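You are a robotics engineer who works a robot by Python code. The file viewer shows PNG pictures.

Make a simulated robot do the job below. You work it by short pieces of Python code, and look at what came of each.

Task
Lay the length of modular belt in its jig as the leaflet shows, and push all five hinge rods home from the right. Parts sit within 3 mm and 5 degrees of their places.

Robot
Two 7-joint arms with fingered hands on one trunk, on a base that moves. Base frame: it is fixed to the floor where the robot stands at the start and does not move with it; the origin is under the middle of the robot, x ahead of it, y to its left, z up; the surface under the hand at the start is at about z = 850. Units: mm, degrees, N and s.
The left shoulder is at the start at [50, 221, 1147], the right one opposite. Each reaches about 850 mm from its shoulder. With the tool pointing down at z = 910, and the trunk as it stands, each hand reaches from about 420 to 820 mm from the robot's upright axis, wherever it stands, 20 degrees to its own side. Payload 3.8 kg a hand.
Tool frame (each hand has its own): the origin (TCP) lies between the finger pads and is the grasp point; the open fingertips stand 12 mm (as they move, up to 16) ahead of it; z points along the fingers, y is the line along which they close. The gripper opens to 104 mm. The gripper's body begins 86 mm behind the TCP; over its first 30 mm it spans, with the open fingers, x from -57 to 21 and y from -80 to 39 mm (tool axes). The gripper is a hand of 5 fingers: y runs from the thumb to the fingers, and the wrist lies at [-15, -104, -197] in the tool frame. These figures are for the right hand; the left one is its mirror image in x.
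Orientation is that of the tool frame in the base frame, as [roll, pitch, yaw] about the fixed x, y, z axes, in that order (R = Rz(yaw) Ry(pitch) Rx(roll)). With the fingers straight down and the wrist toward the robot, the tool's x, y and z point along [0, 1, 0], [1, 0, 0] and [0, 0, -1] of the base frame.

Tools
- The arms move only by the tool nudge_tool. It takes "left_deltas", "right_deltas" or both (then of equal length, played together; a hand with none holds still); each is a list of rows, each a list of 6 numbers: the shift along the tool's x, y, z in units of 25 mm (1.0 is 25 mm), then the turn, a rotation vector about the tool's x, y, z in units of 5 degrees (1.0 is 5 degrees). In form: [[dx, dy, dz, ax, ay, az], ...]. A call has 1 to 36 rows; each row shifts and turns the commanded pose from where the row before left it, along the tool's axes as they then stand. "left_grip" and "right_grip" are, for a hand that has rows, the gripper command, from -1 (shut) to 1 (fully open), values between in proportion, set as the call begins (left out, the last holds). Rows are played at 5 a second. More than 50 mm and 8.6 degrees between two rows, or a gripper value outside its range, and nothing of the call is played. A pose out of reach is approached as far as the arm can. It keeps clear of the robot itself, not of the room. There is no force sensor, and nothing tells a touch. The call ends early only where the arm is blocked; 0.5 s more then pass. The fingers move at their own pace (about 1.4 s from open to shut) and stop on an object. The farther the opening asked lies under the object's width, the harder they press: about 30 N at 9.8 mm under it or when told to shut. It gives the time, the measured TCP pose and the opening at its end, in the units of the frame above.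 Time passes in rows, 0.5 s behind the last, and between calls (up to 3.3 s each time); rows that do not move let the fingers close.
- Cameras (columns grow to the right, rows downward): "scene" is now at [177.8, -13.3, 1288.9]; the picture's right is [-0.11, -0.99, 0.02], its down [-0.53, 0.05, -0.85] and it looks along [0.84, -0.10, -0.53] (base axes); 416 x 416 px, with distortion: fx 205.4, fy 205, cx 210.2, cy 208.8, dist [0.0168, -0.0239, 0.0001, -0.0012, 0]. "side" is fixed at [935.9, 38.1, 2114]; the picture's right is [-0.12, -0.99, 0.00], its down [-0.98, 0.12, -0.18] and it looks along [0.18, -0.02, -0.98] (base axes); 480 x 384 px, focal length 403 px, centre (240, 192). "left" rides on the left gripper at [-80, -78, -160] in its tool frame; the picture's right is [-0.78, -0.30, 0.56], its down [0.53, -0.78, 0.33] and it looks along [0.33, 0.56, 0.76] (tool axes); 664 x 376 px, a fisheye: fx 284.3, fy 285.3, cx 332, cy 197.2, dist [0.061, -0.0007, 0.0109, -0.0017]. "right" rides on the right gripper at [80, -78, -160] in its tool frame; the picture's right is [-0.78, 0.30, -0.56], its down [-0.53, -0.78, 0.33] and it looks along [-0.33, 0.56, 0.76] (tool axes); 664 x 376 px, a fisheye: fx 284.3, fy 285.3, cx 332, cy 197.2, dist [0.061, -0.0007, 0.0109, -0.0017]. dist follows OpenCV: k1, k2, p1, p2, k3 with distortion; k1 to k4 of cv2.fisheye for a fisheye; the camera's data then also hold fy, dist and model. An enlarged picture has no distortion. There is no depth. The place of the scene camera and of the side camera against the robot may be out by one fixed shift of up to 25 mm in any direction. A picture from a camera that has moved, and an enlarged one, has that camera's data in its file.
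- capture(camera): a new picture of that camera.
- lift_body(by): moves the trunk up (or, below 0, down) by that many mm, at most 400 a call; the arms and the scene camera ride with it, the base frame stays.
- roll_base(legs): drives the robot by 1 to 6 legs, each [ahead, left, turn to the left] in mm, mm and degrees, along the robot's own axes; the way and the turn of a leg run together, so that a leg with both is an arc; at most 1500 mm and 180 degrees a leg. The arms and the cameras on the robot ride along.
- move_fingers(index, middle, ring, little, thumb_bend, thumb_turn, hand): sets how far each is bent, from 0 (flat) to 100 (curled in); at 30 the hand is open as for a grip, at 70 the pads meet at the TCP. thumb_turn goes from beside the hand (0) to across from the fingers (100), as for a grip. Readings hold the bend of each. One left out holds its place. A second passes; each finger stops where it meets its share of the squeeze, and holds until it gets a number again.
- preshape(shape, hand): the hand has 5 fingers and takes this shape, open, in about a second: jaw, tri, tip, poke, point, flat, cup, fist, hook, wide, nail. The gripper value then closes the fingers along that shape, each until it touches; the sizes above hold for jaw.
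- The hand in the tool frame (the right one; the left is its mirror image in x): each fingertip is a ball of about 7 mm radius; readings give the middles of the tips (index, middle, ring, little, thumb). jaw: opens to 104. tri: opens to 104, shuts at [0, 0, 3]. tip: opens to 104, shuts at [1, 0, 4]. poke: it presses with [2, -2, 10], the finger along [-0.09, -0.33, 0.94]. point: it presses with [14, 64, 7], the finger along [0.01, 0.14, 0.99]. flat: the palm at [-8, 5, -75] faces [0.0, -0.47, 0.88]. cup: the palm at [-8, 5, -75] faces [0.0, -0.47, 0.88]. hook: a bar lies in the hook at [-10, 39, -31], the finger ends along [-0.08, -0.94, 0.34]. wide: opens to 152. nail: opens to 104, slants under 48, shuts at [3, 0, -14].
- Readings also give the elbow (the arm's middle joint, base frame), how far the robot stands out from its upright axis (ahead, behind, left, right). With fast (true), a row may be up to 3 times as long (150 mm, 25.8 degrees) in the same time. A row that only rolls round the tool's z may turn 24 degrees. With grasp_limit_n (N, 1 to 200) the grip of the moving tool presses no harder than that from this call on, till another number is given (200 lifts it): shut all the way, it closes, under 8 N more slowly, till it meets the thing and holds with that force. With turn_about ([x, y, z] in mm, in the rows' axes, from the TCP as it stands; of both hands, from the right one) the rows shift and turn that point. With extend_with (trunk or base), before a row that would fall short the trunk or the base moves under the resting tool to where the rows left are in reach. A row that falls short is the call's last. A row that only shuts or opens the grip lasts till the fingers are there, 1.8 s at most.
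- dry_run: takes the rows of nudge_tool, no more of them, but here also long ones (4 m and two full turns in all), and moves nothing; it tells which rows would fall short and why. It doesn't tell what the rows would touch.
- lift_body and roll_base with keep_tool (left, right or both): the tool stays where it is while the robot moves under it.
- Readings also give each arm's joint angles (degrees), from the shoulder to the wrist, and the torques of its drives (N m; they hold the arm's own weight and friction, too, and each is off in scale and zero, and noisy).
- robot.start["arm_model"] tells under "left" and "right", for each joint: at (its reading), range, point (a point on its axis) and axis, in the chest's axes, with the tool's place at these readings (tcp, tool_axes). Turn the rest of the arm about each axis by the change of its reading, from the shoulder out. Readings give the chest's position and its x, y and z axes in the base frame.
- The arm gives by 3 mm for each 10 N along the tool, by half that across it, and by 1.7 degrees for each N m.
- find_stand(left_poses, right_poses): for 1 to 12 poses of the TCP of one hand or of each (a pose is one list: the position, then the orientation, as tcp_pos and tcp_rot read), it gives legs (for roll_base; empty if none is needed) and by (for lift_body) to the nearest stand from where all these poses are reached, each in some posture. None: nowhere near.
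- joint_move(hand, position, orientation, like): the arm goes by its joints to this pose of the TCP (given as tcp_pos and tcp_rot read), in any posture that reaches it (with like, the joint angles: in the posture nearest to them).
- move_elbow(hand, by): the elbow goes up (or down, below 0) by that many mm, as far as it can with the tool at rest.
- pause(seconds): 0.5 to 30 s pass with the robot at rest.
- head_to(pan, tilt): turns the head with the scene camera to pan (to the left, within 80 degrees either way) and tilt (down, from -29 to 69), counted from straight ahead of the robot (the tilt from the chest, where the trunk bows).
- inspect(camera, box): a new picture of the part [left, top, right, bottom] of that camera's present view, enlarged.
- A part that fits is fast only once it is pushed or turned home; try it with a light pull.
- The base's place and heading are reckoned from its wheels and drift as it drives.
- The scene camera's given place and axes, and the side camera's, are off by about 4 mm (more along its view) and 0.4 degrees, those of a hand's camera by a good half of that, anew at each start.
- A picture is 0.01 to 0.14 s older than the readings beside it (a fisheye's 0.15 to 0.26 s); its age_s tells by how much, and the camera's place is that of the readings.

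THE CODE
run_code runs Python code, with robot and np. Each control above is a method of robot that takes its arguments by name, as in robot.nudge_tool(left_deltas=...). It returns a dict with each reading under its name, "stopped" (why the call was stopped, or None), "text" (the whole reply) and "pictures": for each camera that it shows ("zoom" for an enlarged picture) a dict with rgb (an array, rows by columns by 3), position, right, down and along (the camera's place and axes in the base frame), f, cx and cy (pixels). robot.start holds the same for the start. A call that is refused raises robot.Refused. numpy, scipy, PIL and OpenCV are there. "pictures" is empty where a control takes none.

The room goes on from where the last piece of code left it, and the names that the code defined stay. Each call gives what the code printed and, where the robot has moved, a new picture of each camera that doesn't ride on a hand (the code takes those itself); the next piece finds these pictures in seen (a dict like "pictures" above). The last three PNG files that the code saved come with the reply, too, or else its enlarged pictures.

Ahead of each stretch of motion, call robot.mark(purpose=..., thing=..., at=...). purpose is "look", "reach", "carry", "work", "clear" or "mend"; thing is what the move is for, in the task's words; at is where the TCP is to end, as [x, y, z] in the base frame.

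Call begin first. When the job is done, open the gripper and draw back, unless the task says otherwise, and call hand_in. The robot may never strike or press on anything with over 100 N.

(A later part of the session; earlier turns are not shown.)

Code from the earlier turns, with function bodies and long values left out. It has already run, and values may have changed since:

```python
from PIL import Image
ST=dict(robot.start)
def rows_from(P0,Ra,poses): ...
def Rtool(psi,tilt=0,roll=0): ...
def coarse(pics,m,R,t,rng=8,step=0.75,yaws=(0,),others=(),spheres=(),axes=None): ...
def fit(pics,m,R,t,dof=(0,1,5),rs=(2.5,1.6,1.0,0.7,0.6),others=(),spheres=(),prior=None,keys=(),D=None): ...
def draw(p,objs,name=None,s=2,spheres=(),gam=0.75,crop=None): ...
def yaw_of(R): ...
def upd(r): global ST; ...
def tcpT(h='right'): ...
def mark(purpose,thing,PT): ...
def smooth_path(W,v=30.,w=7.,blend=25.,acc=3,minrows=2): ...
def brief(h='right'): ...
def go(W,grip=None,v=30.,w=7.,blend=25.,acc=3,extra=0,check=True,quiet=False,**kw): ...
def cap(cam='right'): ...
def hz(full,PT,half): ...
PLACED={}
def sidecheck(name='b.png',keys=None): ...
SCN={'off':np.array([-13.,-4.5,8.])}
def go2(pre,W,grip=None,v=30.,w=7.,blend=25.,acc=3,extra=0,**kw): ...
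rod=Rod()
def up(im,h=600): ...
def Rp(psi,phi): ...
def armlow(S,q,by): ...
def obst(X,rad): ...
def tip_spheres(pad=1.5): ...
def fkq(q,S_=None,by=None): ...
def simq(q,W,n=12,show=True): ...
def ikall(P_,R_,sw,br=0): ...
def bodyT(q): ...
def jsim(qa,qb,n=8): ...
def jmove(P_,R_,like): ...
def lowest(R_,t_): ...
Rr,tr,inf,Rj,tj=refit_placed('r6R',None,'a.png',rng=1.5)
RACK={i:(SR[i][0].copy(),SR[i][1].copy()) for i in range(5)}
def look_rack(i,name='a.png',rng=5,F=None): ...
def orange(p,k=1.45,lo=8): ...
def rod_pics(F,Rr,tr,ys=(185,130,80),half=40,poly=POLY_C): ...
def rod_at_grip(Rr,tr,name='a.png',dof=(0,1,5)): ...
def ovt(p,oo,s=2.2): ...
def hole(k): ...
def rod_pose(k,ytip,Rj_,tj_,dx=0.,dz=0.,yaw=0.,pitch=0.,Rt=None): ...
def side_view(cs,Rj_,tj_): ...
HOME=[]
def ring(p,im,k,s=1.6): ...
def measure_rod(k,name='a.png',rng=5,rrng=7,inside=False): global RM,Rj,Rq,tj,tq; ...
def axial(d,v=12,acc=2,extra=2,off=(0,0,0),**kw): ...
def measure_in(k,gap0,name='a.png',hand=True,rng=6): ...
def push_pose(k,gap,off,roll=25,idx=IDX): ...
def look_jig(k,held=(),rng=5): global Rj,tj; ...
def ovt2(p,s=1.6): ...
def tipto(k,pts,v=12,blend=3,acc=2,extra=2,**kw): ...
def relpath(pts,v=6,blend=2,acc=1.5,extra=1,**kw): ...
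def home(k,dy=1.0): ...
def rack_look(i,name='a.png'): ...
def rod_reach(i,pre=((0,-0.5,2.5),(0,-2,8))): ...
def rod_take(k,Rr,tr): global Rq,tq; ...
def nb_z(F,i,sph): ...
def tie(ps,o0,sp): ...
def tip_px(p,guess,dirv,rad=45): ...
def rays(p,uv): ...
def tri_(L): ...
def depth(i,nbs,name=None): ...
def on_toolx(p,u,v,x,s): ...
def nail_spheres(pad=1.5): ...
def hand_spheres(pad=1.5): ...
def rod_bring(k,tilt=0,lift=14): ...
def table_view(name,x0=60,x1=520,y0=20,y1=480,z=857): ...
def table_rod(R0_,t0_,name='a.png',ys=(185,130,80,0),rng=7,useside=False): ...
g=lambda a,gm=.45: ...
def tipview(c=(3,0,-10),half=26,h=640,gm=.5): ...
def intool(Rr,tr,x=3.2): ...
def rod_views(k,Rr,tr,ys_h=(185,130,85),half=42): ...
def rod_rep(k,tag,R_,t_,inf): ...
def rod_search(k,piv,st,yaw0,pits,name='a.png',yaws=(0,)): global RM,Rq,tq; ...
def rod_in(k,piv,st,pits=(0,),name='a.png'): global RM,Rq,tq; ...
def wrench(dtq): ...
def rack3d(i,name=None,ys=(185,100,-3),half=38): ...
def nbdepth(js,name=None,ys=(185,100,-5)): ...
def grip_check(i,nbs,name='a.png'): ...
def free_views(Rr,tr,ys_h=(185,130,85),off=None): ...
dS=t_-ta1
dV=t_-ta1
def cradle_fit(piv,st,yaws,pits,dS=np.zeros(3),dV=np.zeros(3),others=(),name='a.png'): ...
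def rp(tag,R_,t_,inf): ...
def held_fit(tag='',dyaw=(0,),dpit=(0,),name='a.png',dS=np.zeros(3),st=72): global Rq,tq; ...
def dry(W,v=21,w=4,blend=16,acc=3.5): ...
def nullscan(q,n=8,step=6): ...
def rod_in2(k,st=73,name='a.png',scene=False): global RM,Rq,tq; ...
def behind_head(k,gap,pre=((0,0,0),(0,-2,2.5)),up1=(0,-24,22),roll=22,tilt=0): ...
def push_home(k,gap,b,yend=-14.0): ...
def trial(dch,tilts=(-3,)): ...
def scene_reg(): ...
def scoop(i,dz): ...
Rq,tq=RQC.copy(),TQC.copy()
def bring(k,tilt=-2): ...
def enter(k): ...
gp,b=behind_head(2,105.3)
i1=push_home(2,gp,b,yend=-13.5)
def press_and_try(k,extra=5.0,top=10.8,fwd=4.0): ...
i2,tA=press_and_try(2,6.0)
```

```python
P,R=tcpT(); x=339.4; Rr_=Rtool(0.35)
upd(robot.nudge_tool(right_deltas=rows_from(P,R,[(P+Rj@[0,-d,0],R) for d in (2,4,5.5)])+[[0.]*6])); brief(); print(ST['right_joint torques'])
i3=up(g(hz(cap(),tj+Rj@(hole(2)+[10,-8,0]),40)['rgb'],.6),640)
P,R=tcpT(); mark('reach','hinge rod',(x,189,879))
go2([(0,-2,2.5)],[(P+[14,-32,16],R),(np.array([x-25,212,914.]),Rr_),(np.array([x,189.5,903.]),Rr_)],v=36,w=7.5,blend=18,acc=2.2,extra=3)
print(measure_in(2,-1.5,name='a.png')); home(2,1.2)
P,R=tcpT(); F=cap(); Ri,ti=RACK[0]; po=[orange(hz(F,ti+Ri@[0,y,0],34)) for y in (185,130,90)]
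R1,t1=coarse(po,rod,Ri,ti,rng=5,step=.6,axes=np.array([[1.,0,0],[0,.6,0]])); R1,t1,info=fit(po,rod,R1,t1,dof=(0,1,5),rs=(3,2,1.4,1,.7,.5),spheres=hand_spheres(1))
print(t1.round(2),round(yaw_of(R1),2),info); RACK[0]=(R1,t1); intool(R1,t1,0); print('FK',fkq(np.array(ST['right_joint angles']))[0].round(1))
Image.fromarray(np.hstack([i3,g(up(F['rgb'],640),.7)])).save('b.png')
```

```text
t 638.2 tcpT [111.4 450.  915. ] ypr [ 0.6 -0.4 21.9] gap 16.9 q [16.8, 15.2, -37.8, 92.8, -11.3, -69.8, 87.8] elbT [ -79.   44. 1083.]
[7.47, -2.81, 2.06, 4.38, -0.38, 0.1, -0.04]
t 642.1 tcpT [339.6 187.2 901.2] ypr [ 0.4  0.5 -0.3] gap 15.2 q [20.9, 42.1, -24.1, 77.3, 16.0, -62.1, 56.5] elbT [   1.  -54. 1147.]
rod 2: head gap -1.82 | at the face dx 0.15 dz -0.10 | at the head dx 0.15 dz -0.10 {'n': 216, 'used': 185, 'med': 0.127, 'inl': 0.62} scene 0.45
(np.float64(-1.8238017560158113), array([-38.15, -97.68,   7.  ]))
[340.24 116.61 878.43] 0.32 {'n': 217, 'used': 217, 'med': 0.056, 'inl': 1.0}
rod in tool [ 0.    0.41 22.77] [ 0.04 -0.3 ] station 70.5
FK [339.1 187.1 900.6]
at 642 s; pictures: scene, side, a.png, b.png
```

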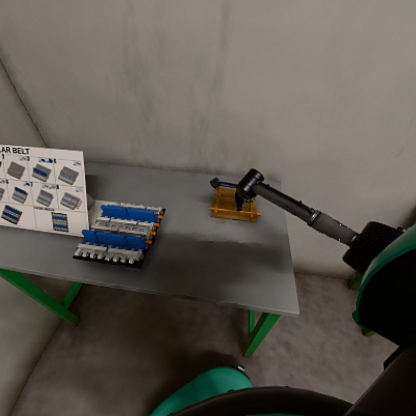

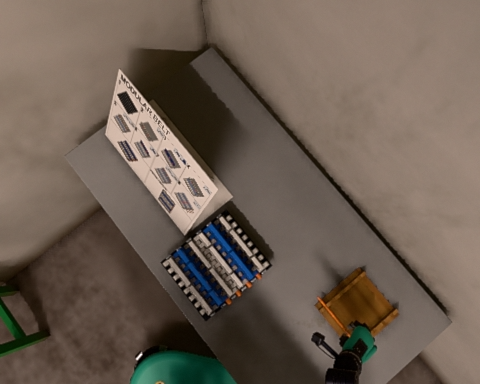

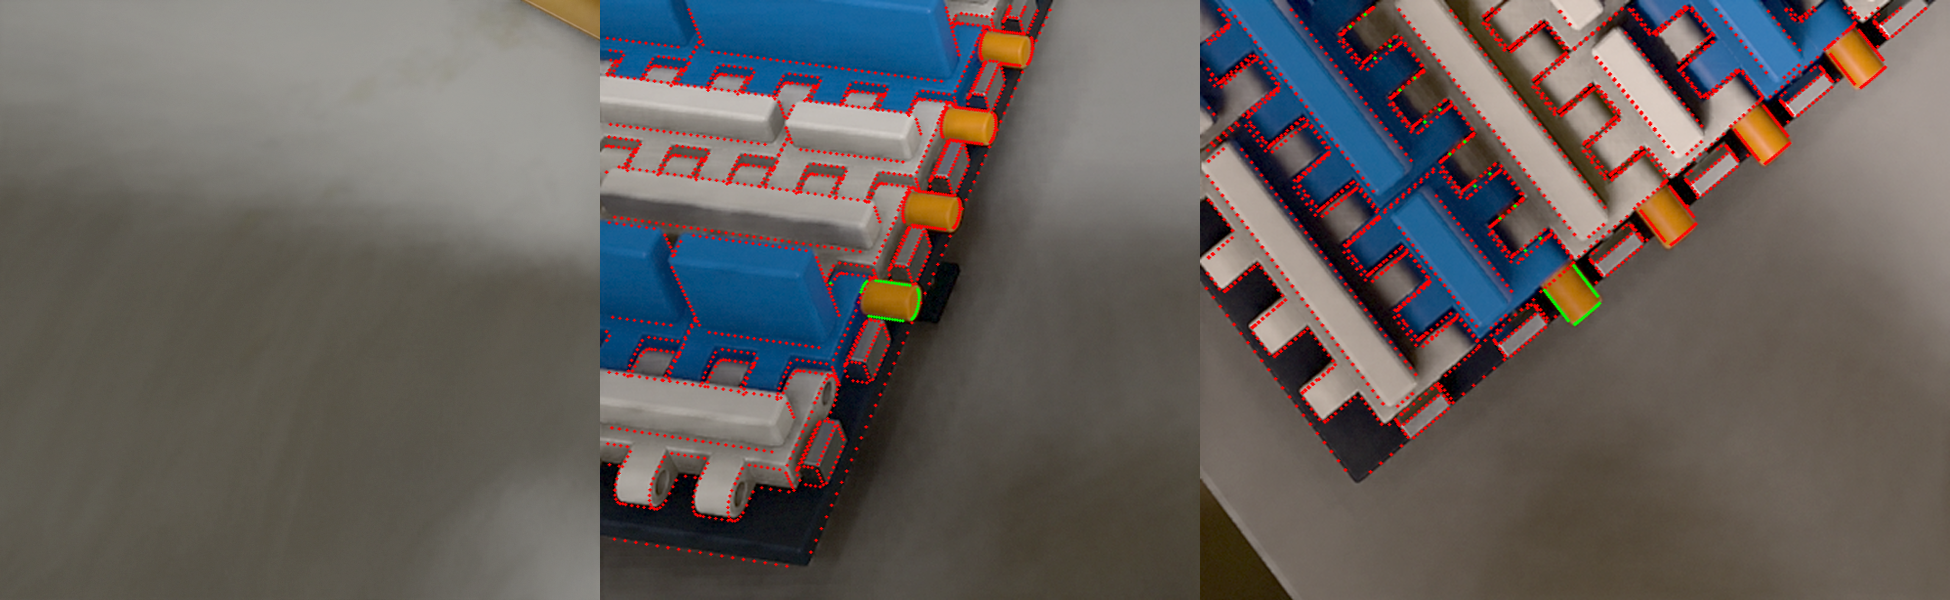

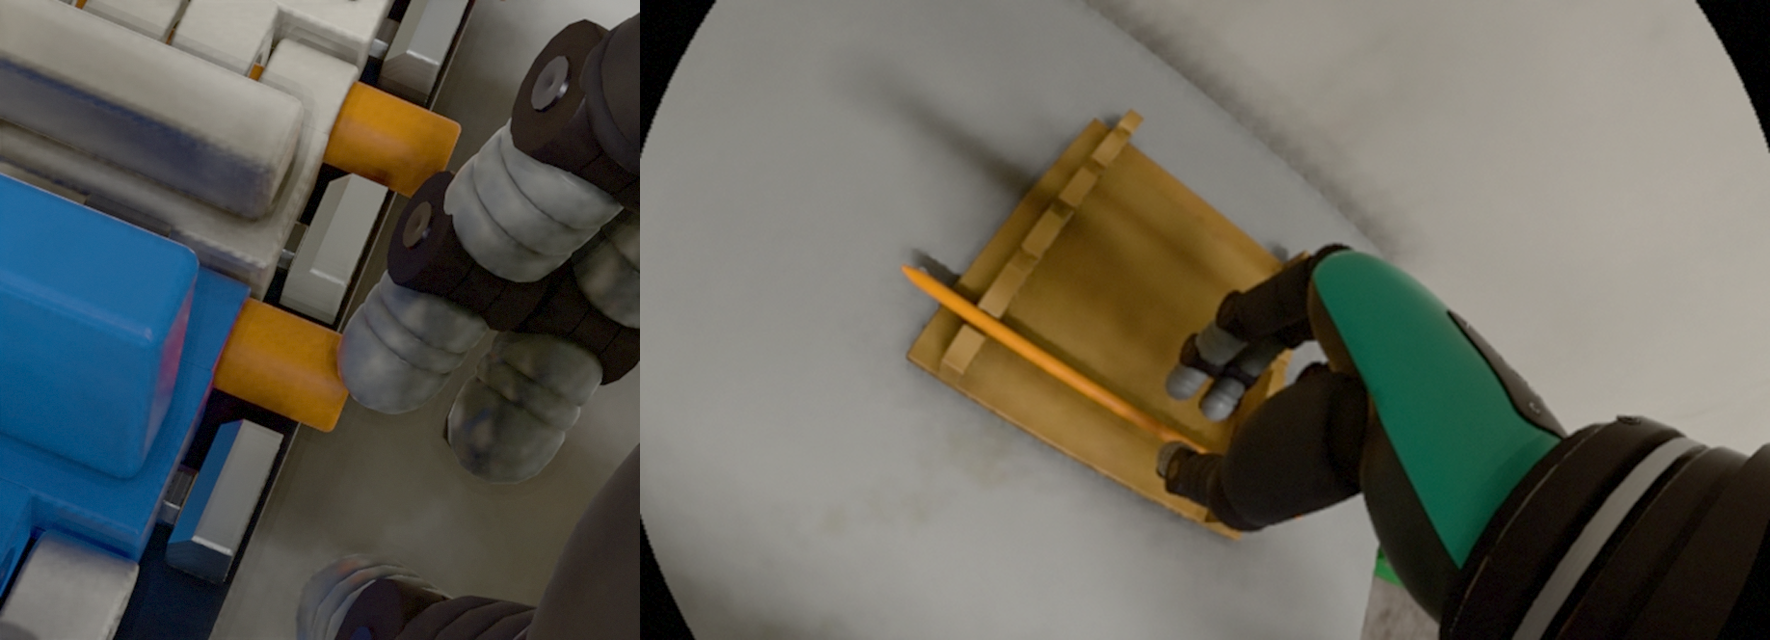

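```python
P,R=tcpT(); b,s=intool(*RACK[0],0); Rr_=Rtool(0.35); d=R@np.array([71.5-s,b[1]+0.2,0]); dz=21.9
go([(P+d+[0,0,-dz*.4],Rr_),(P+d+[0,0,-dz],Rr_)],v=8,blend=3,acc=1.6,extra=1)
upd(robot.nudge_tool(right_deltas=[[0.]*6]*8,right_grip=-1,grasp_limit_n=3)); brief(); print(ST['right_fingertips'])
k0=tipview((0,0,-8),26,640,.45); Image.fromarray(np.hstack([k0,g(up(cap()['rgb'],640),.7)])).save('b.png')
R5,t5=held_fit('scooped',(-8,-4,0,4,8),(-4,0,4,8),dS=dS)
```

```text
rod in tool [ 0.    0.41 22.77] [ 0.04 -0.3 ] station 70.5
t 643.5 tcpT [337.4 189.6 877.2] ypr [0.5 0.1 0.4] gap 15.2 q [20.6, 40.3, -24.8, 73.8, 14.2, -58.4, 57.3] elbT [  -2.  -49. 1140.]
t 645.7 tcpT [337.4 190.  877.2] ypr [0.5 0.  0.4] gap 0.0 q [20.7, 40.2, -24.8, 73.7, 14.1, -58.4, 57.3] elbT [  -2.  -49. 1140.]
[[7.8, 4.0, 3.0], [-8.9, 4.1, 3.8], [-25.0, -6.2, -60.8], [-36.2, -7.1, -66.6], [0.5, -5.5, 1.3]]
scooped head [349.7 116.3 885.2] tip [312.8 310.4 902.1] yaw 10.76 pitch 4.88 {'n': 449, 'used': 427, 'med': 0.116, 'inl': 0.84}
rod in tool [  0.    -1.68 -14.46] [-10.2   -4.47] station 75.2
at 646 s; pictures: scene, side, b.png, a.png
```

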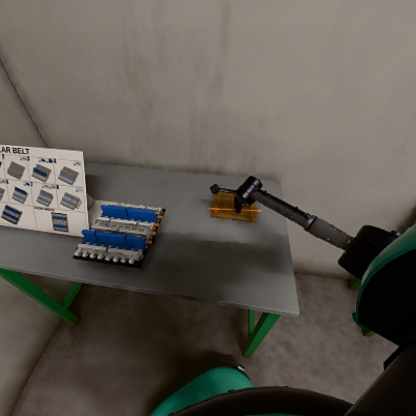

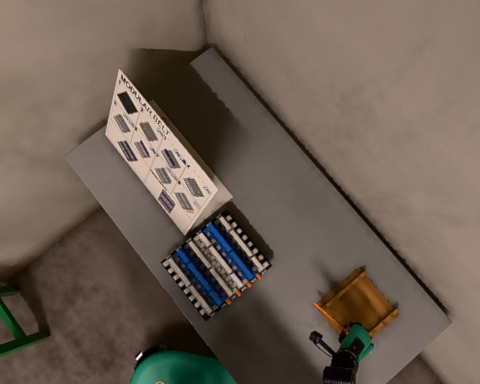

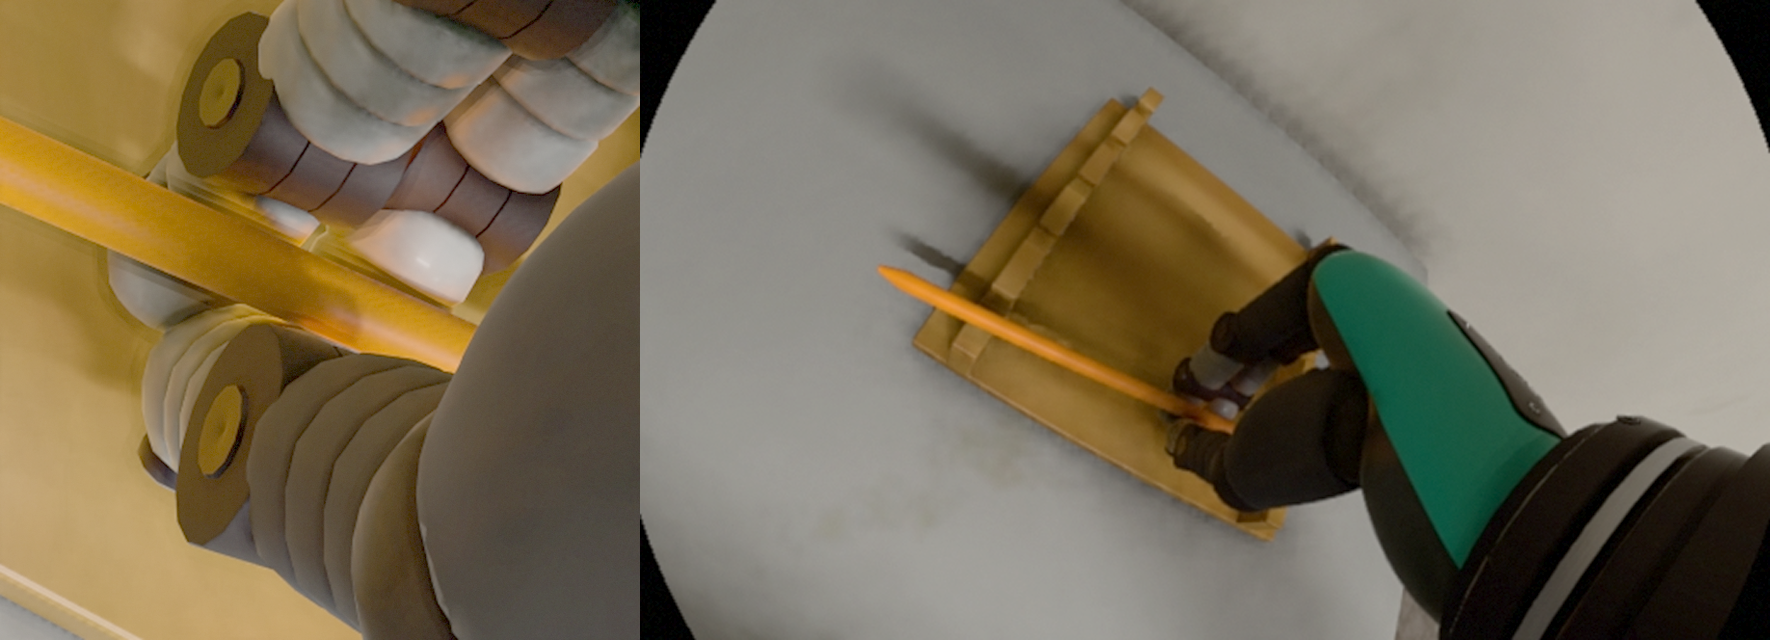

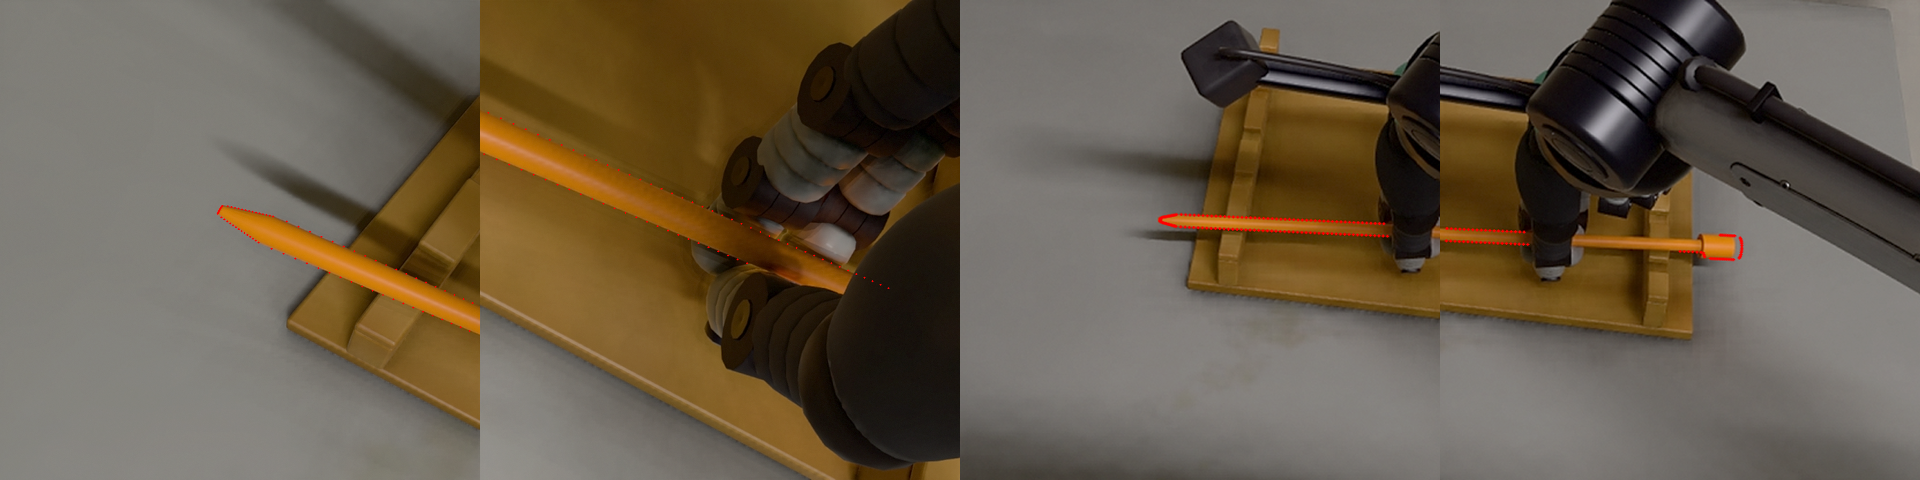

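```python
P,R=tcpT()
mark('carry','hinge rod',(90,329,895))
go([(P+[-2,1,15],R)],v=4.5,acc=1.5,extra=3); print(ST['right_fingertips'])
R5,t5=held_fit('lifted',(-4,0,4),(-4,0,4,8),dS=dS)
k1=tipview((0,0,-8),26,640,.45); Image.fromarray(np.hstack([k0,k1])).save('b.png')
# the hand camera's fit with the rod at the depth the last two had in the V
P,R=tcpT(); ph,qs,sv=free_views(R5,t5,off=SCN['off']+dS); sph=hand_spheres(0.5)
for p in sv: p['position']=p['position']-dV
R6,t6,inf=fit(ph+sv,rod,R5,t5,dof=(0,1,2,3,5),rs=(4,3,2,1.4,1,.8),spheres=sph); rp('hand+side',R6,t6,inf)
```

```text
t 647.4 tcpT [336.7 189.9 891.8] ypr [0.4 0.1 0.2] gap 0.0 q [20.2, 41.4, -24.0, 76.9, 14.9, -60.8, 57.3] elbT [   2.  -55. 1147.]
[[7.8, 4.0, 3.0], [-8.9, 4.1, 3.8], [-25.0, -6.2, -60.8], [-36.2, -7.1, -66.6], [0.5, -5.5, 1.3]]
lifted head [349.8 117.  897.2] tip [313.3 311.1 915.2] yaw 10.64 pitch 5.20 {'n': 492, 'used': 468, 'med': 0.111, 'inl': 0.81}
rod in tool [  0.    -0.68 -12.12] [-10.19  -4.94] station 74.5
hand+side head [351.4 118.3 893.2] tip [315.1 312.5 910.7] yaw 10.61 pitch 5.05 {'n': 388, 'used': 383, 'med': 0.093, 'inl': 0.84}
rod in tool [ 0.    1.27 -7.84] [-10.17  -4.79] station 73.1
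at 647 s; pictures: scene, side, a.png, b.png
```

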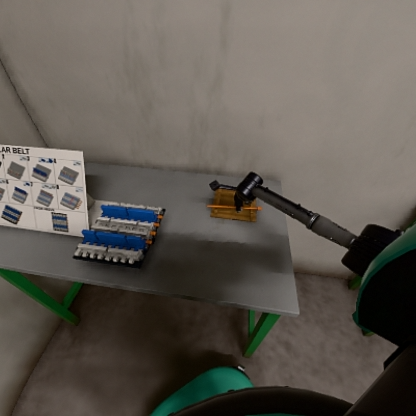

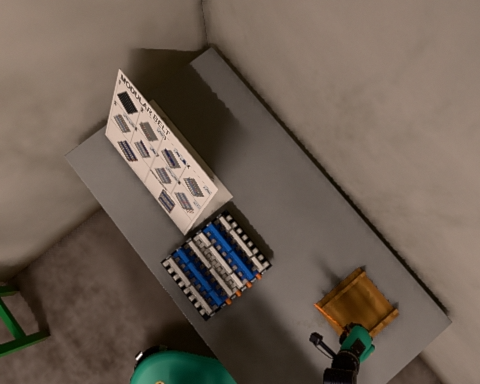

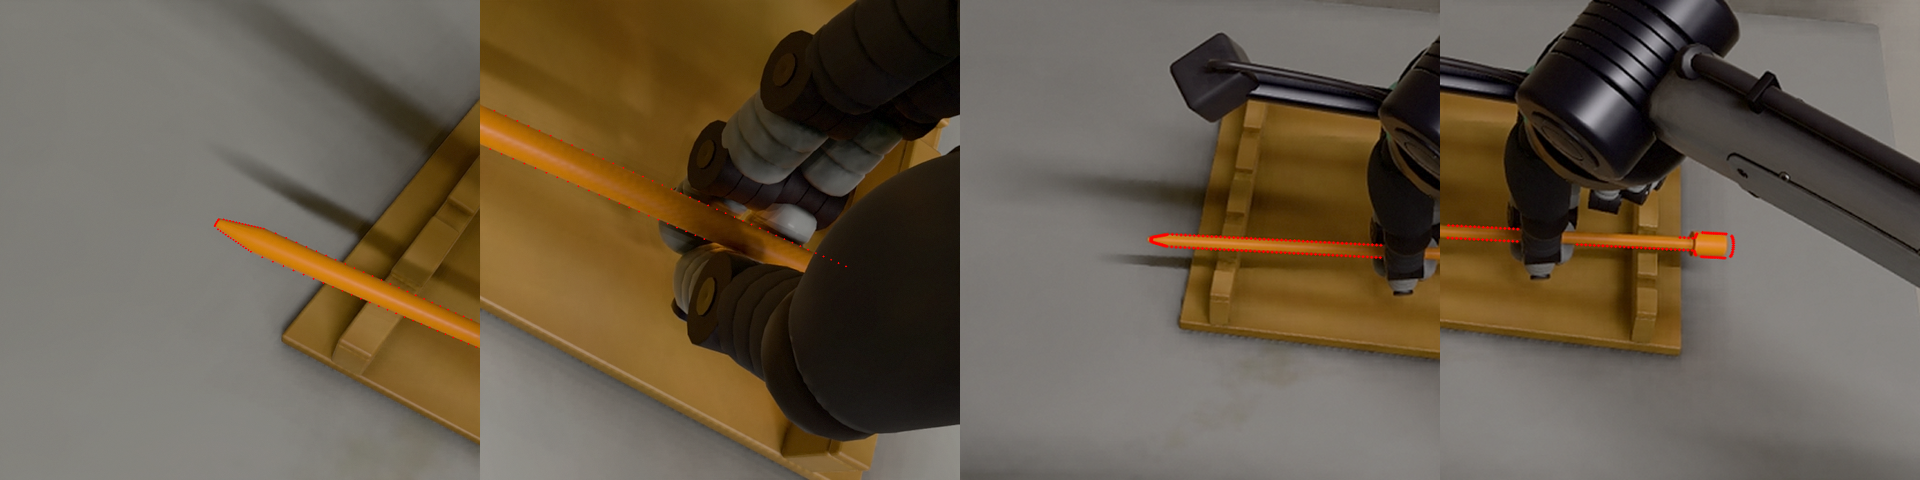

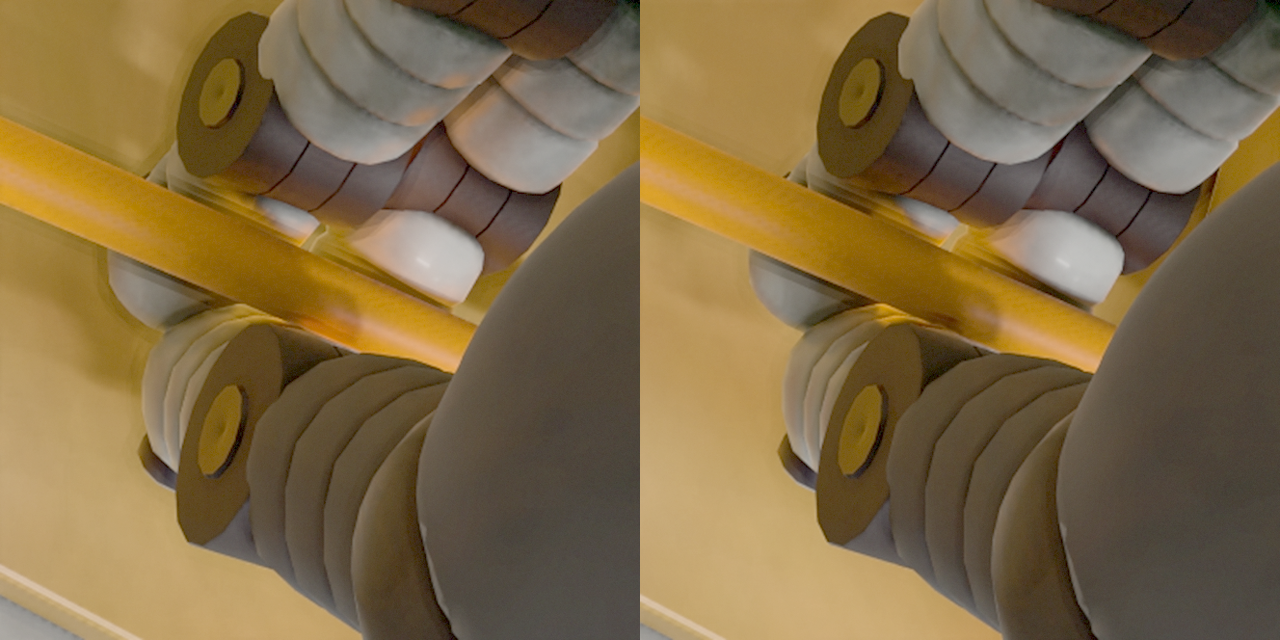

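```python
brief(); print(ST['right_fingertips'],ST['right_shape'],len(HOME))
k1b=tipview((0,0,-8),26,640,.45)
Image.fromarray(np.hstack([k1,k1b,g(up(cap('scene')['rgb'],640),.8)])).save('b.png')
P,R=tcpT(); print((R.T@(R6[:,1])).round(3),Rq[:,1].round(3),tq.round(2))
```

```text
t 647.4 tcpT [336.7 189.9 891.8] ypr [0.4 0.1 0.2] gap 0.0 q [20.2, 41.4, -24.0, 76.9, 14.9, -60.8, 57.3] elbT [   2.  -55. 1147.]
[[7.8, 4.0, 3.0], [-8.9, 4.1, 3.8], [-25.0, -6.2, -60.8], [-36.2, -7.1, -66.6], [0.5, -5.5, 1.3]] tri 4
[ 0.98 -0.18 -0.08] [ 0.98 -0.18 -0.09] [-73.04  12.57  -5.7 ]
at 647 s; pictures: b.png
```

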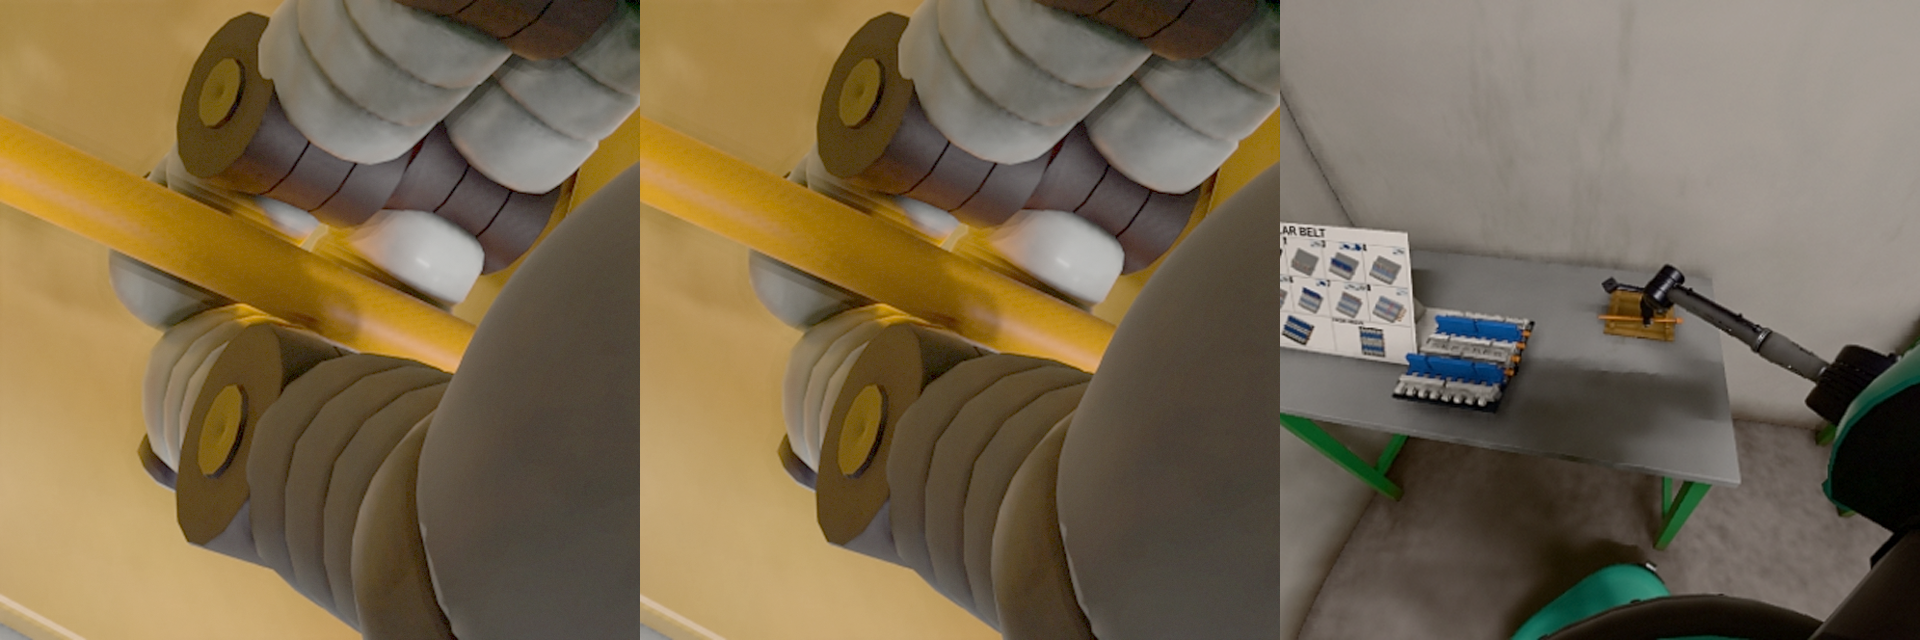

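```python
P,R=tcpT(); Rq=R.T@R6; tq=R.T@((t5+t6)/2-P)
sidecheck(name=None,keys=[k for k in PLACED if k[1] in '12'])
R3,t3=bring(1)
k2=tipview((0,0,-8),26,640,.45); Image.fromarray(np.hstack([k1,k2])).save('b.png')
```

```text
r1L dx -0.27 dy 0.33 yaw 0.07 0.76
r1R dx -0.09 dy 0.42 yaw 0.30 0.79
r2L dx -0.34 dy 1.08 yaw 0.45 0.58
r2M dx -0.16 dy 1.47 yaw 0.36 0.67
r2R dx -0.10 dy 1.87 yaw 0.59 0.72
   [297. 210. 904.] [ 17.  41. -25.  87.  10. -69.  64.] E [ -10.  -59. 1137.] max step 1 min|q6| 61 max q2 41
   [114. 309. 903.] [ 15.  23. -40. 100. -13. -99.  83.] E [ -65.    7. 1087.] max step 3 min|q6| 71 max q2 40
   [ 90. 331. 896.] [  16.   19.  -43.   98.  -16. -100.   85.] E [ -75.   26. 1082.] max step 0 min|q6| 99 max q2 22
   [ 90. 446. 893.] [ 31.   0. -46.  69. -18. -95.  88.] E [ -80.  143. 1108.] max step 3 min|q6| 95 max q2 17
t 651.5 tcpT [ 89.3 331.6 895.9] ypr [-10.   -2.6  -4.2] gap 0.0 q [16.0, 19.0, -43.5, 97.6, -15.5, -99.9, 86.1] elbT [ -71.   27. 1082.]
[[7.8, 4.0, 3.0], [-8.9, 4.1, 3.8], [-25.0, -6.2, -60.8], [-36.2, -7.1, -66.6], [0.5, -5.5, 1.3]]
jig [-0.13 -0.98 -0.06] [-0.22 -0.02  0.25] 0.45 | tips from the hole [[5.9, -137.3, -9.4], [3.0, -153.7, -8.9], [-4.8, -142.6, -7.6]]
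  hand+scene: tip y -118.2 dx 3.99 dz 0.53 | yaw -0.74 pitch 0.23 0.75
  side+scene: tip y -118.4 dx 2.48 dz 1.72 | yaw -0.63 pitch -0.01 0.63
  hand+side : tip y -118.1 dx 2.64 dz 3.46 | yaw -0.69 pitch 0.59 0.87
  all three : tip y -118.2 dx 2.65 dz 3.37 | yaw -0.68 pitch 0.50 0.76
rod in tool [ 3.2   0.48 -8.6 ] [-9.41 -5.37] station 76.8
at 652 s; pictures: scene, side, a.png, b.png
```

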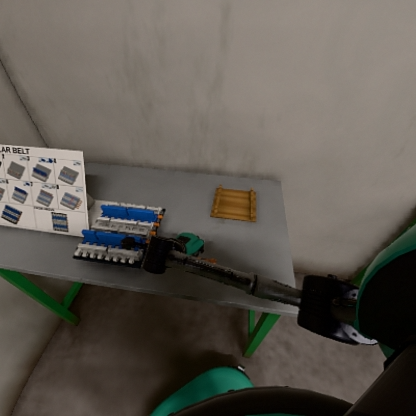

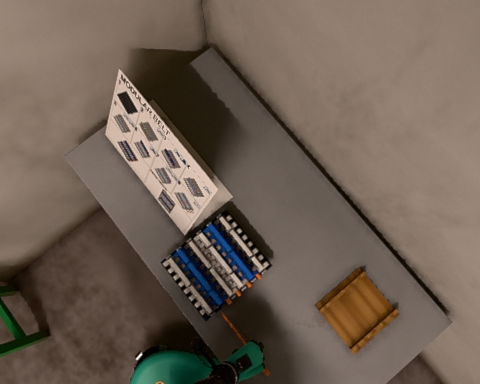

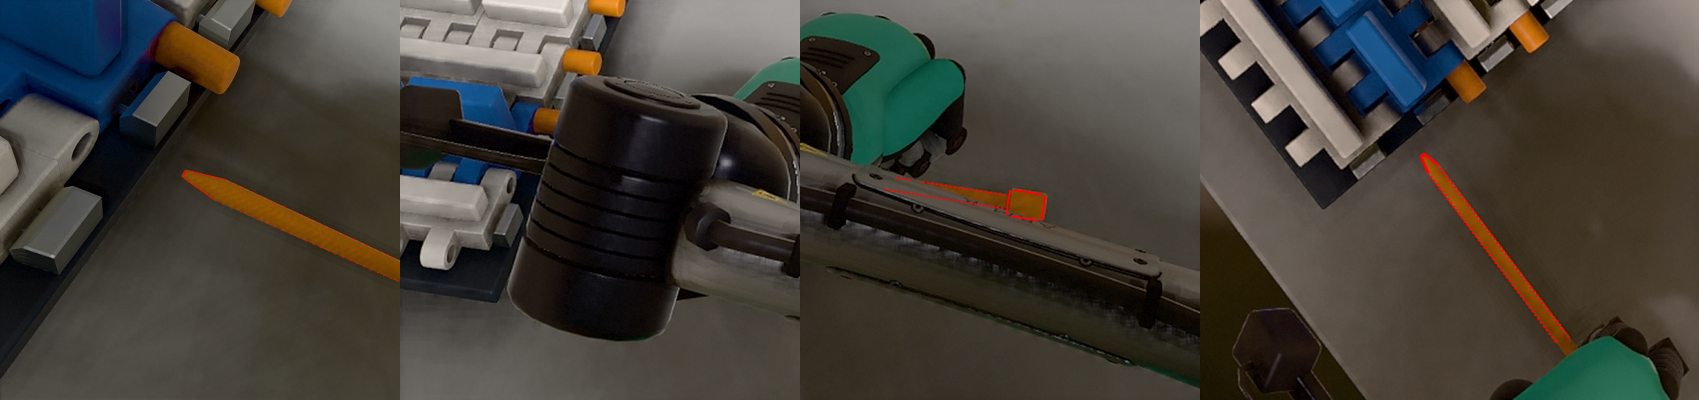

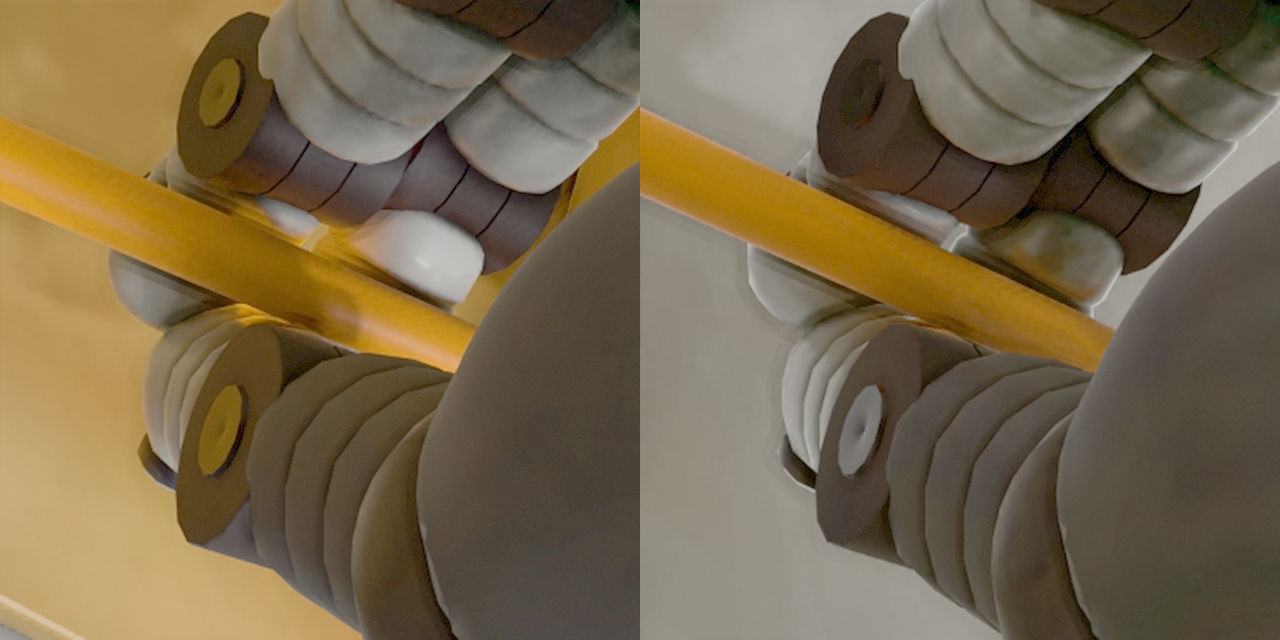

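```python
Pa,Ra_=rod_pose(1,-102.8,Rj,tj,dx=-0.2,dz=0.9)
mark('work','hinge rod',Pa+[0,95,0])
go([(Pa,Ra_)],v=7,w=2,acc=1.5,extra=3)
F,Cm=look_jig(1,held=[(rod,tcpT()[1]@Rq,tcpT()[1]@tq+tcpT()[0])],rng=3)
P,R=tcpT(); piv=P+R@(tq+Rq[:,1]*73)
R3,t3=rod_search(1,piv,73,0.4,(0,))
F=cap(); pv=hz(F,tj+Rj@(hole(1)+[0,-6,0]),24); Image.fromarray(np.hstack([up(ring(pv,draw(pv,[(Cm,Rj,tj)],None,1.6,gam=.5),1),700),tipview((0,0,-8),26,700,.45)])).save('c.png')
```

```text
t 653.0 tcpT [ 88.5 348.8 895.6] ypr [-9.4 -2.9 -4.8] gap 0.0 q [17.9, 16.5, -44.4, 94.4, -16.2, -99.9, 85.7] elbT [ -74.   42. 1082.]
jig [0.61 0.58 0.19] [-0.18 -0.06  0.16] 0.49 | tips from the hole [[4.2, -121.6, -10.5], [1.5, -138.1, -9.8], [-6.4, -127.0, -8.6]]
  hand+scene: tip y -102.3 dx 0.93 dz -0.55 | yaw -0.10 pitch 0.04 0.76
  side+scene: tip y -102.5 dx -0.25 dz 1.02 | yaw -0.16 pitch -0.24 0.57
  hand+side : tip y -102.3 dx -0.15 dz 1.89 | yaw -0.21 pitch 0.18 0.83
  all three : tip y -102.4 dx -0.16 dz 1.79 | yaw -0.19 pitch 0.03 0.74
rod in tool [ 3.2   0.35 -9.04] [-9.38 -5.36] station 76.8
at 653 s; pictures: scene, side, a.png, c.png
```

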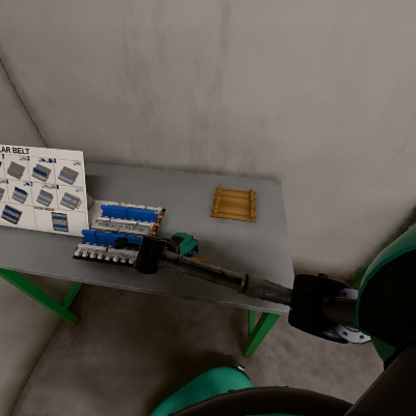

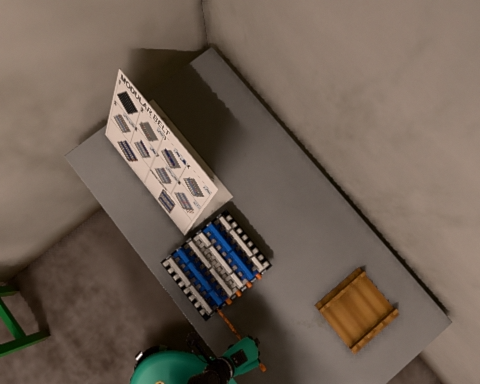

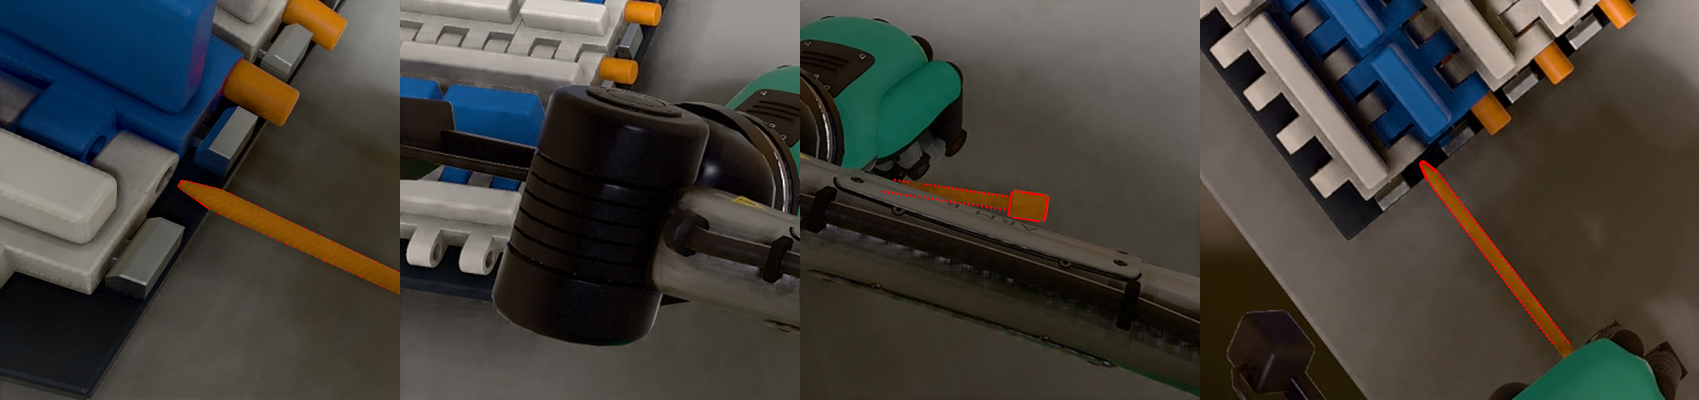

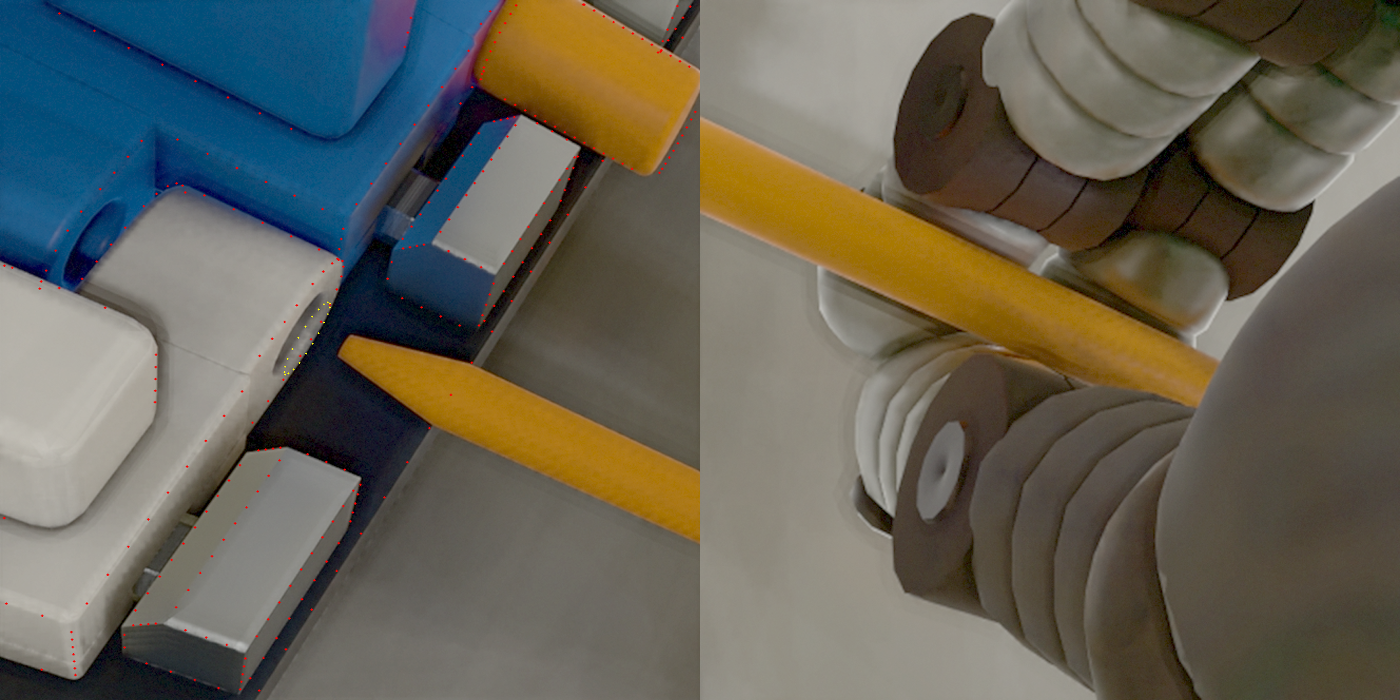

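```python
relpath([(-0.1,3,-0.9),(-0.1,23,-0.8)],v=6,blend=1.5,acc=1.5,extra=3)
F,Cm=look_jig(1,held=[(rod,tcpT()[1]@Rq,tcpT()[1]@tq+tcpT()[0])],rng=3)
R3,t3=rod_in2(1,st=73)
Image.fromarray(np.hstack([k2,tipview((0,0,-8),26,640,.45),up(g(hz(cap(),tj+Rj@(hole(1)+[0,-4,0]),26)['rgb'],.55),640)])).save('b.png')
```

```text
t 654.9 tcpT [ 87.3 370.6 895.4] ypr [-9.5 -2.9 -4.8] gap 0.0 q [20.7, 12.8, -45.1, 89.4, -16.8, -99.5, 85.8] elbT [ -75.   65. 1087.]
  tq [8.44, -4.29, 2.5, 4.68, -0.97, -0.11, 0.06] None
jig [-0.3  -0.7  -0.12] [-0.26 -0.1   0.14] 0.49 | tips from the hole [[4.3, -98.6, -10.4], [1.6, -115.1, -9.8], [-6.3, -104.1, -8.6]]
{'tip': -78.96, 'dx': 0.1, 'dz': -0.17, 'px': -0.11, 'py': -204.26, 'pz': 0.8, 'yaw': -0.11, 'pitch': -0.53, 'gap': 177.75} 0.77
rod in tool [ 3.2   0.68 -8.03] [-9.49 -4.82] station 76.2
at 655 s; pictures: scene, side, a.png, b.png
```

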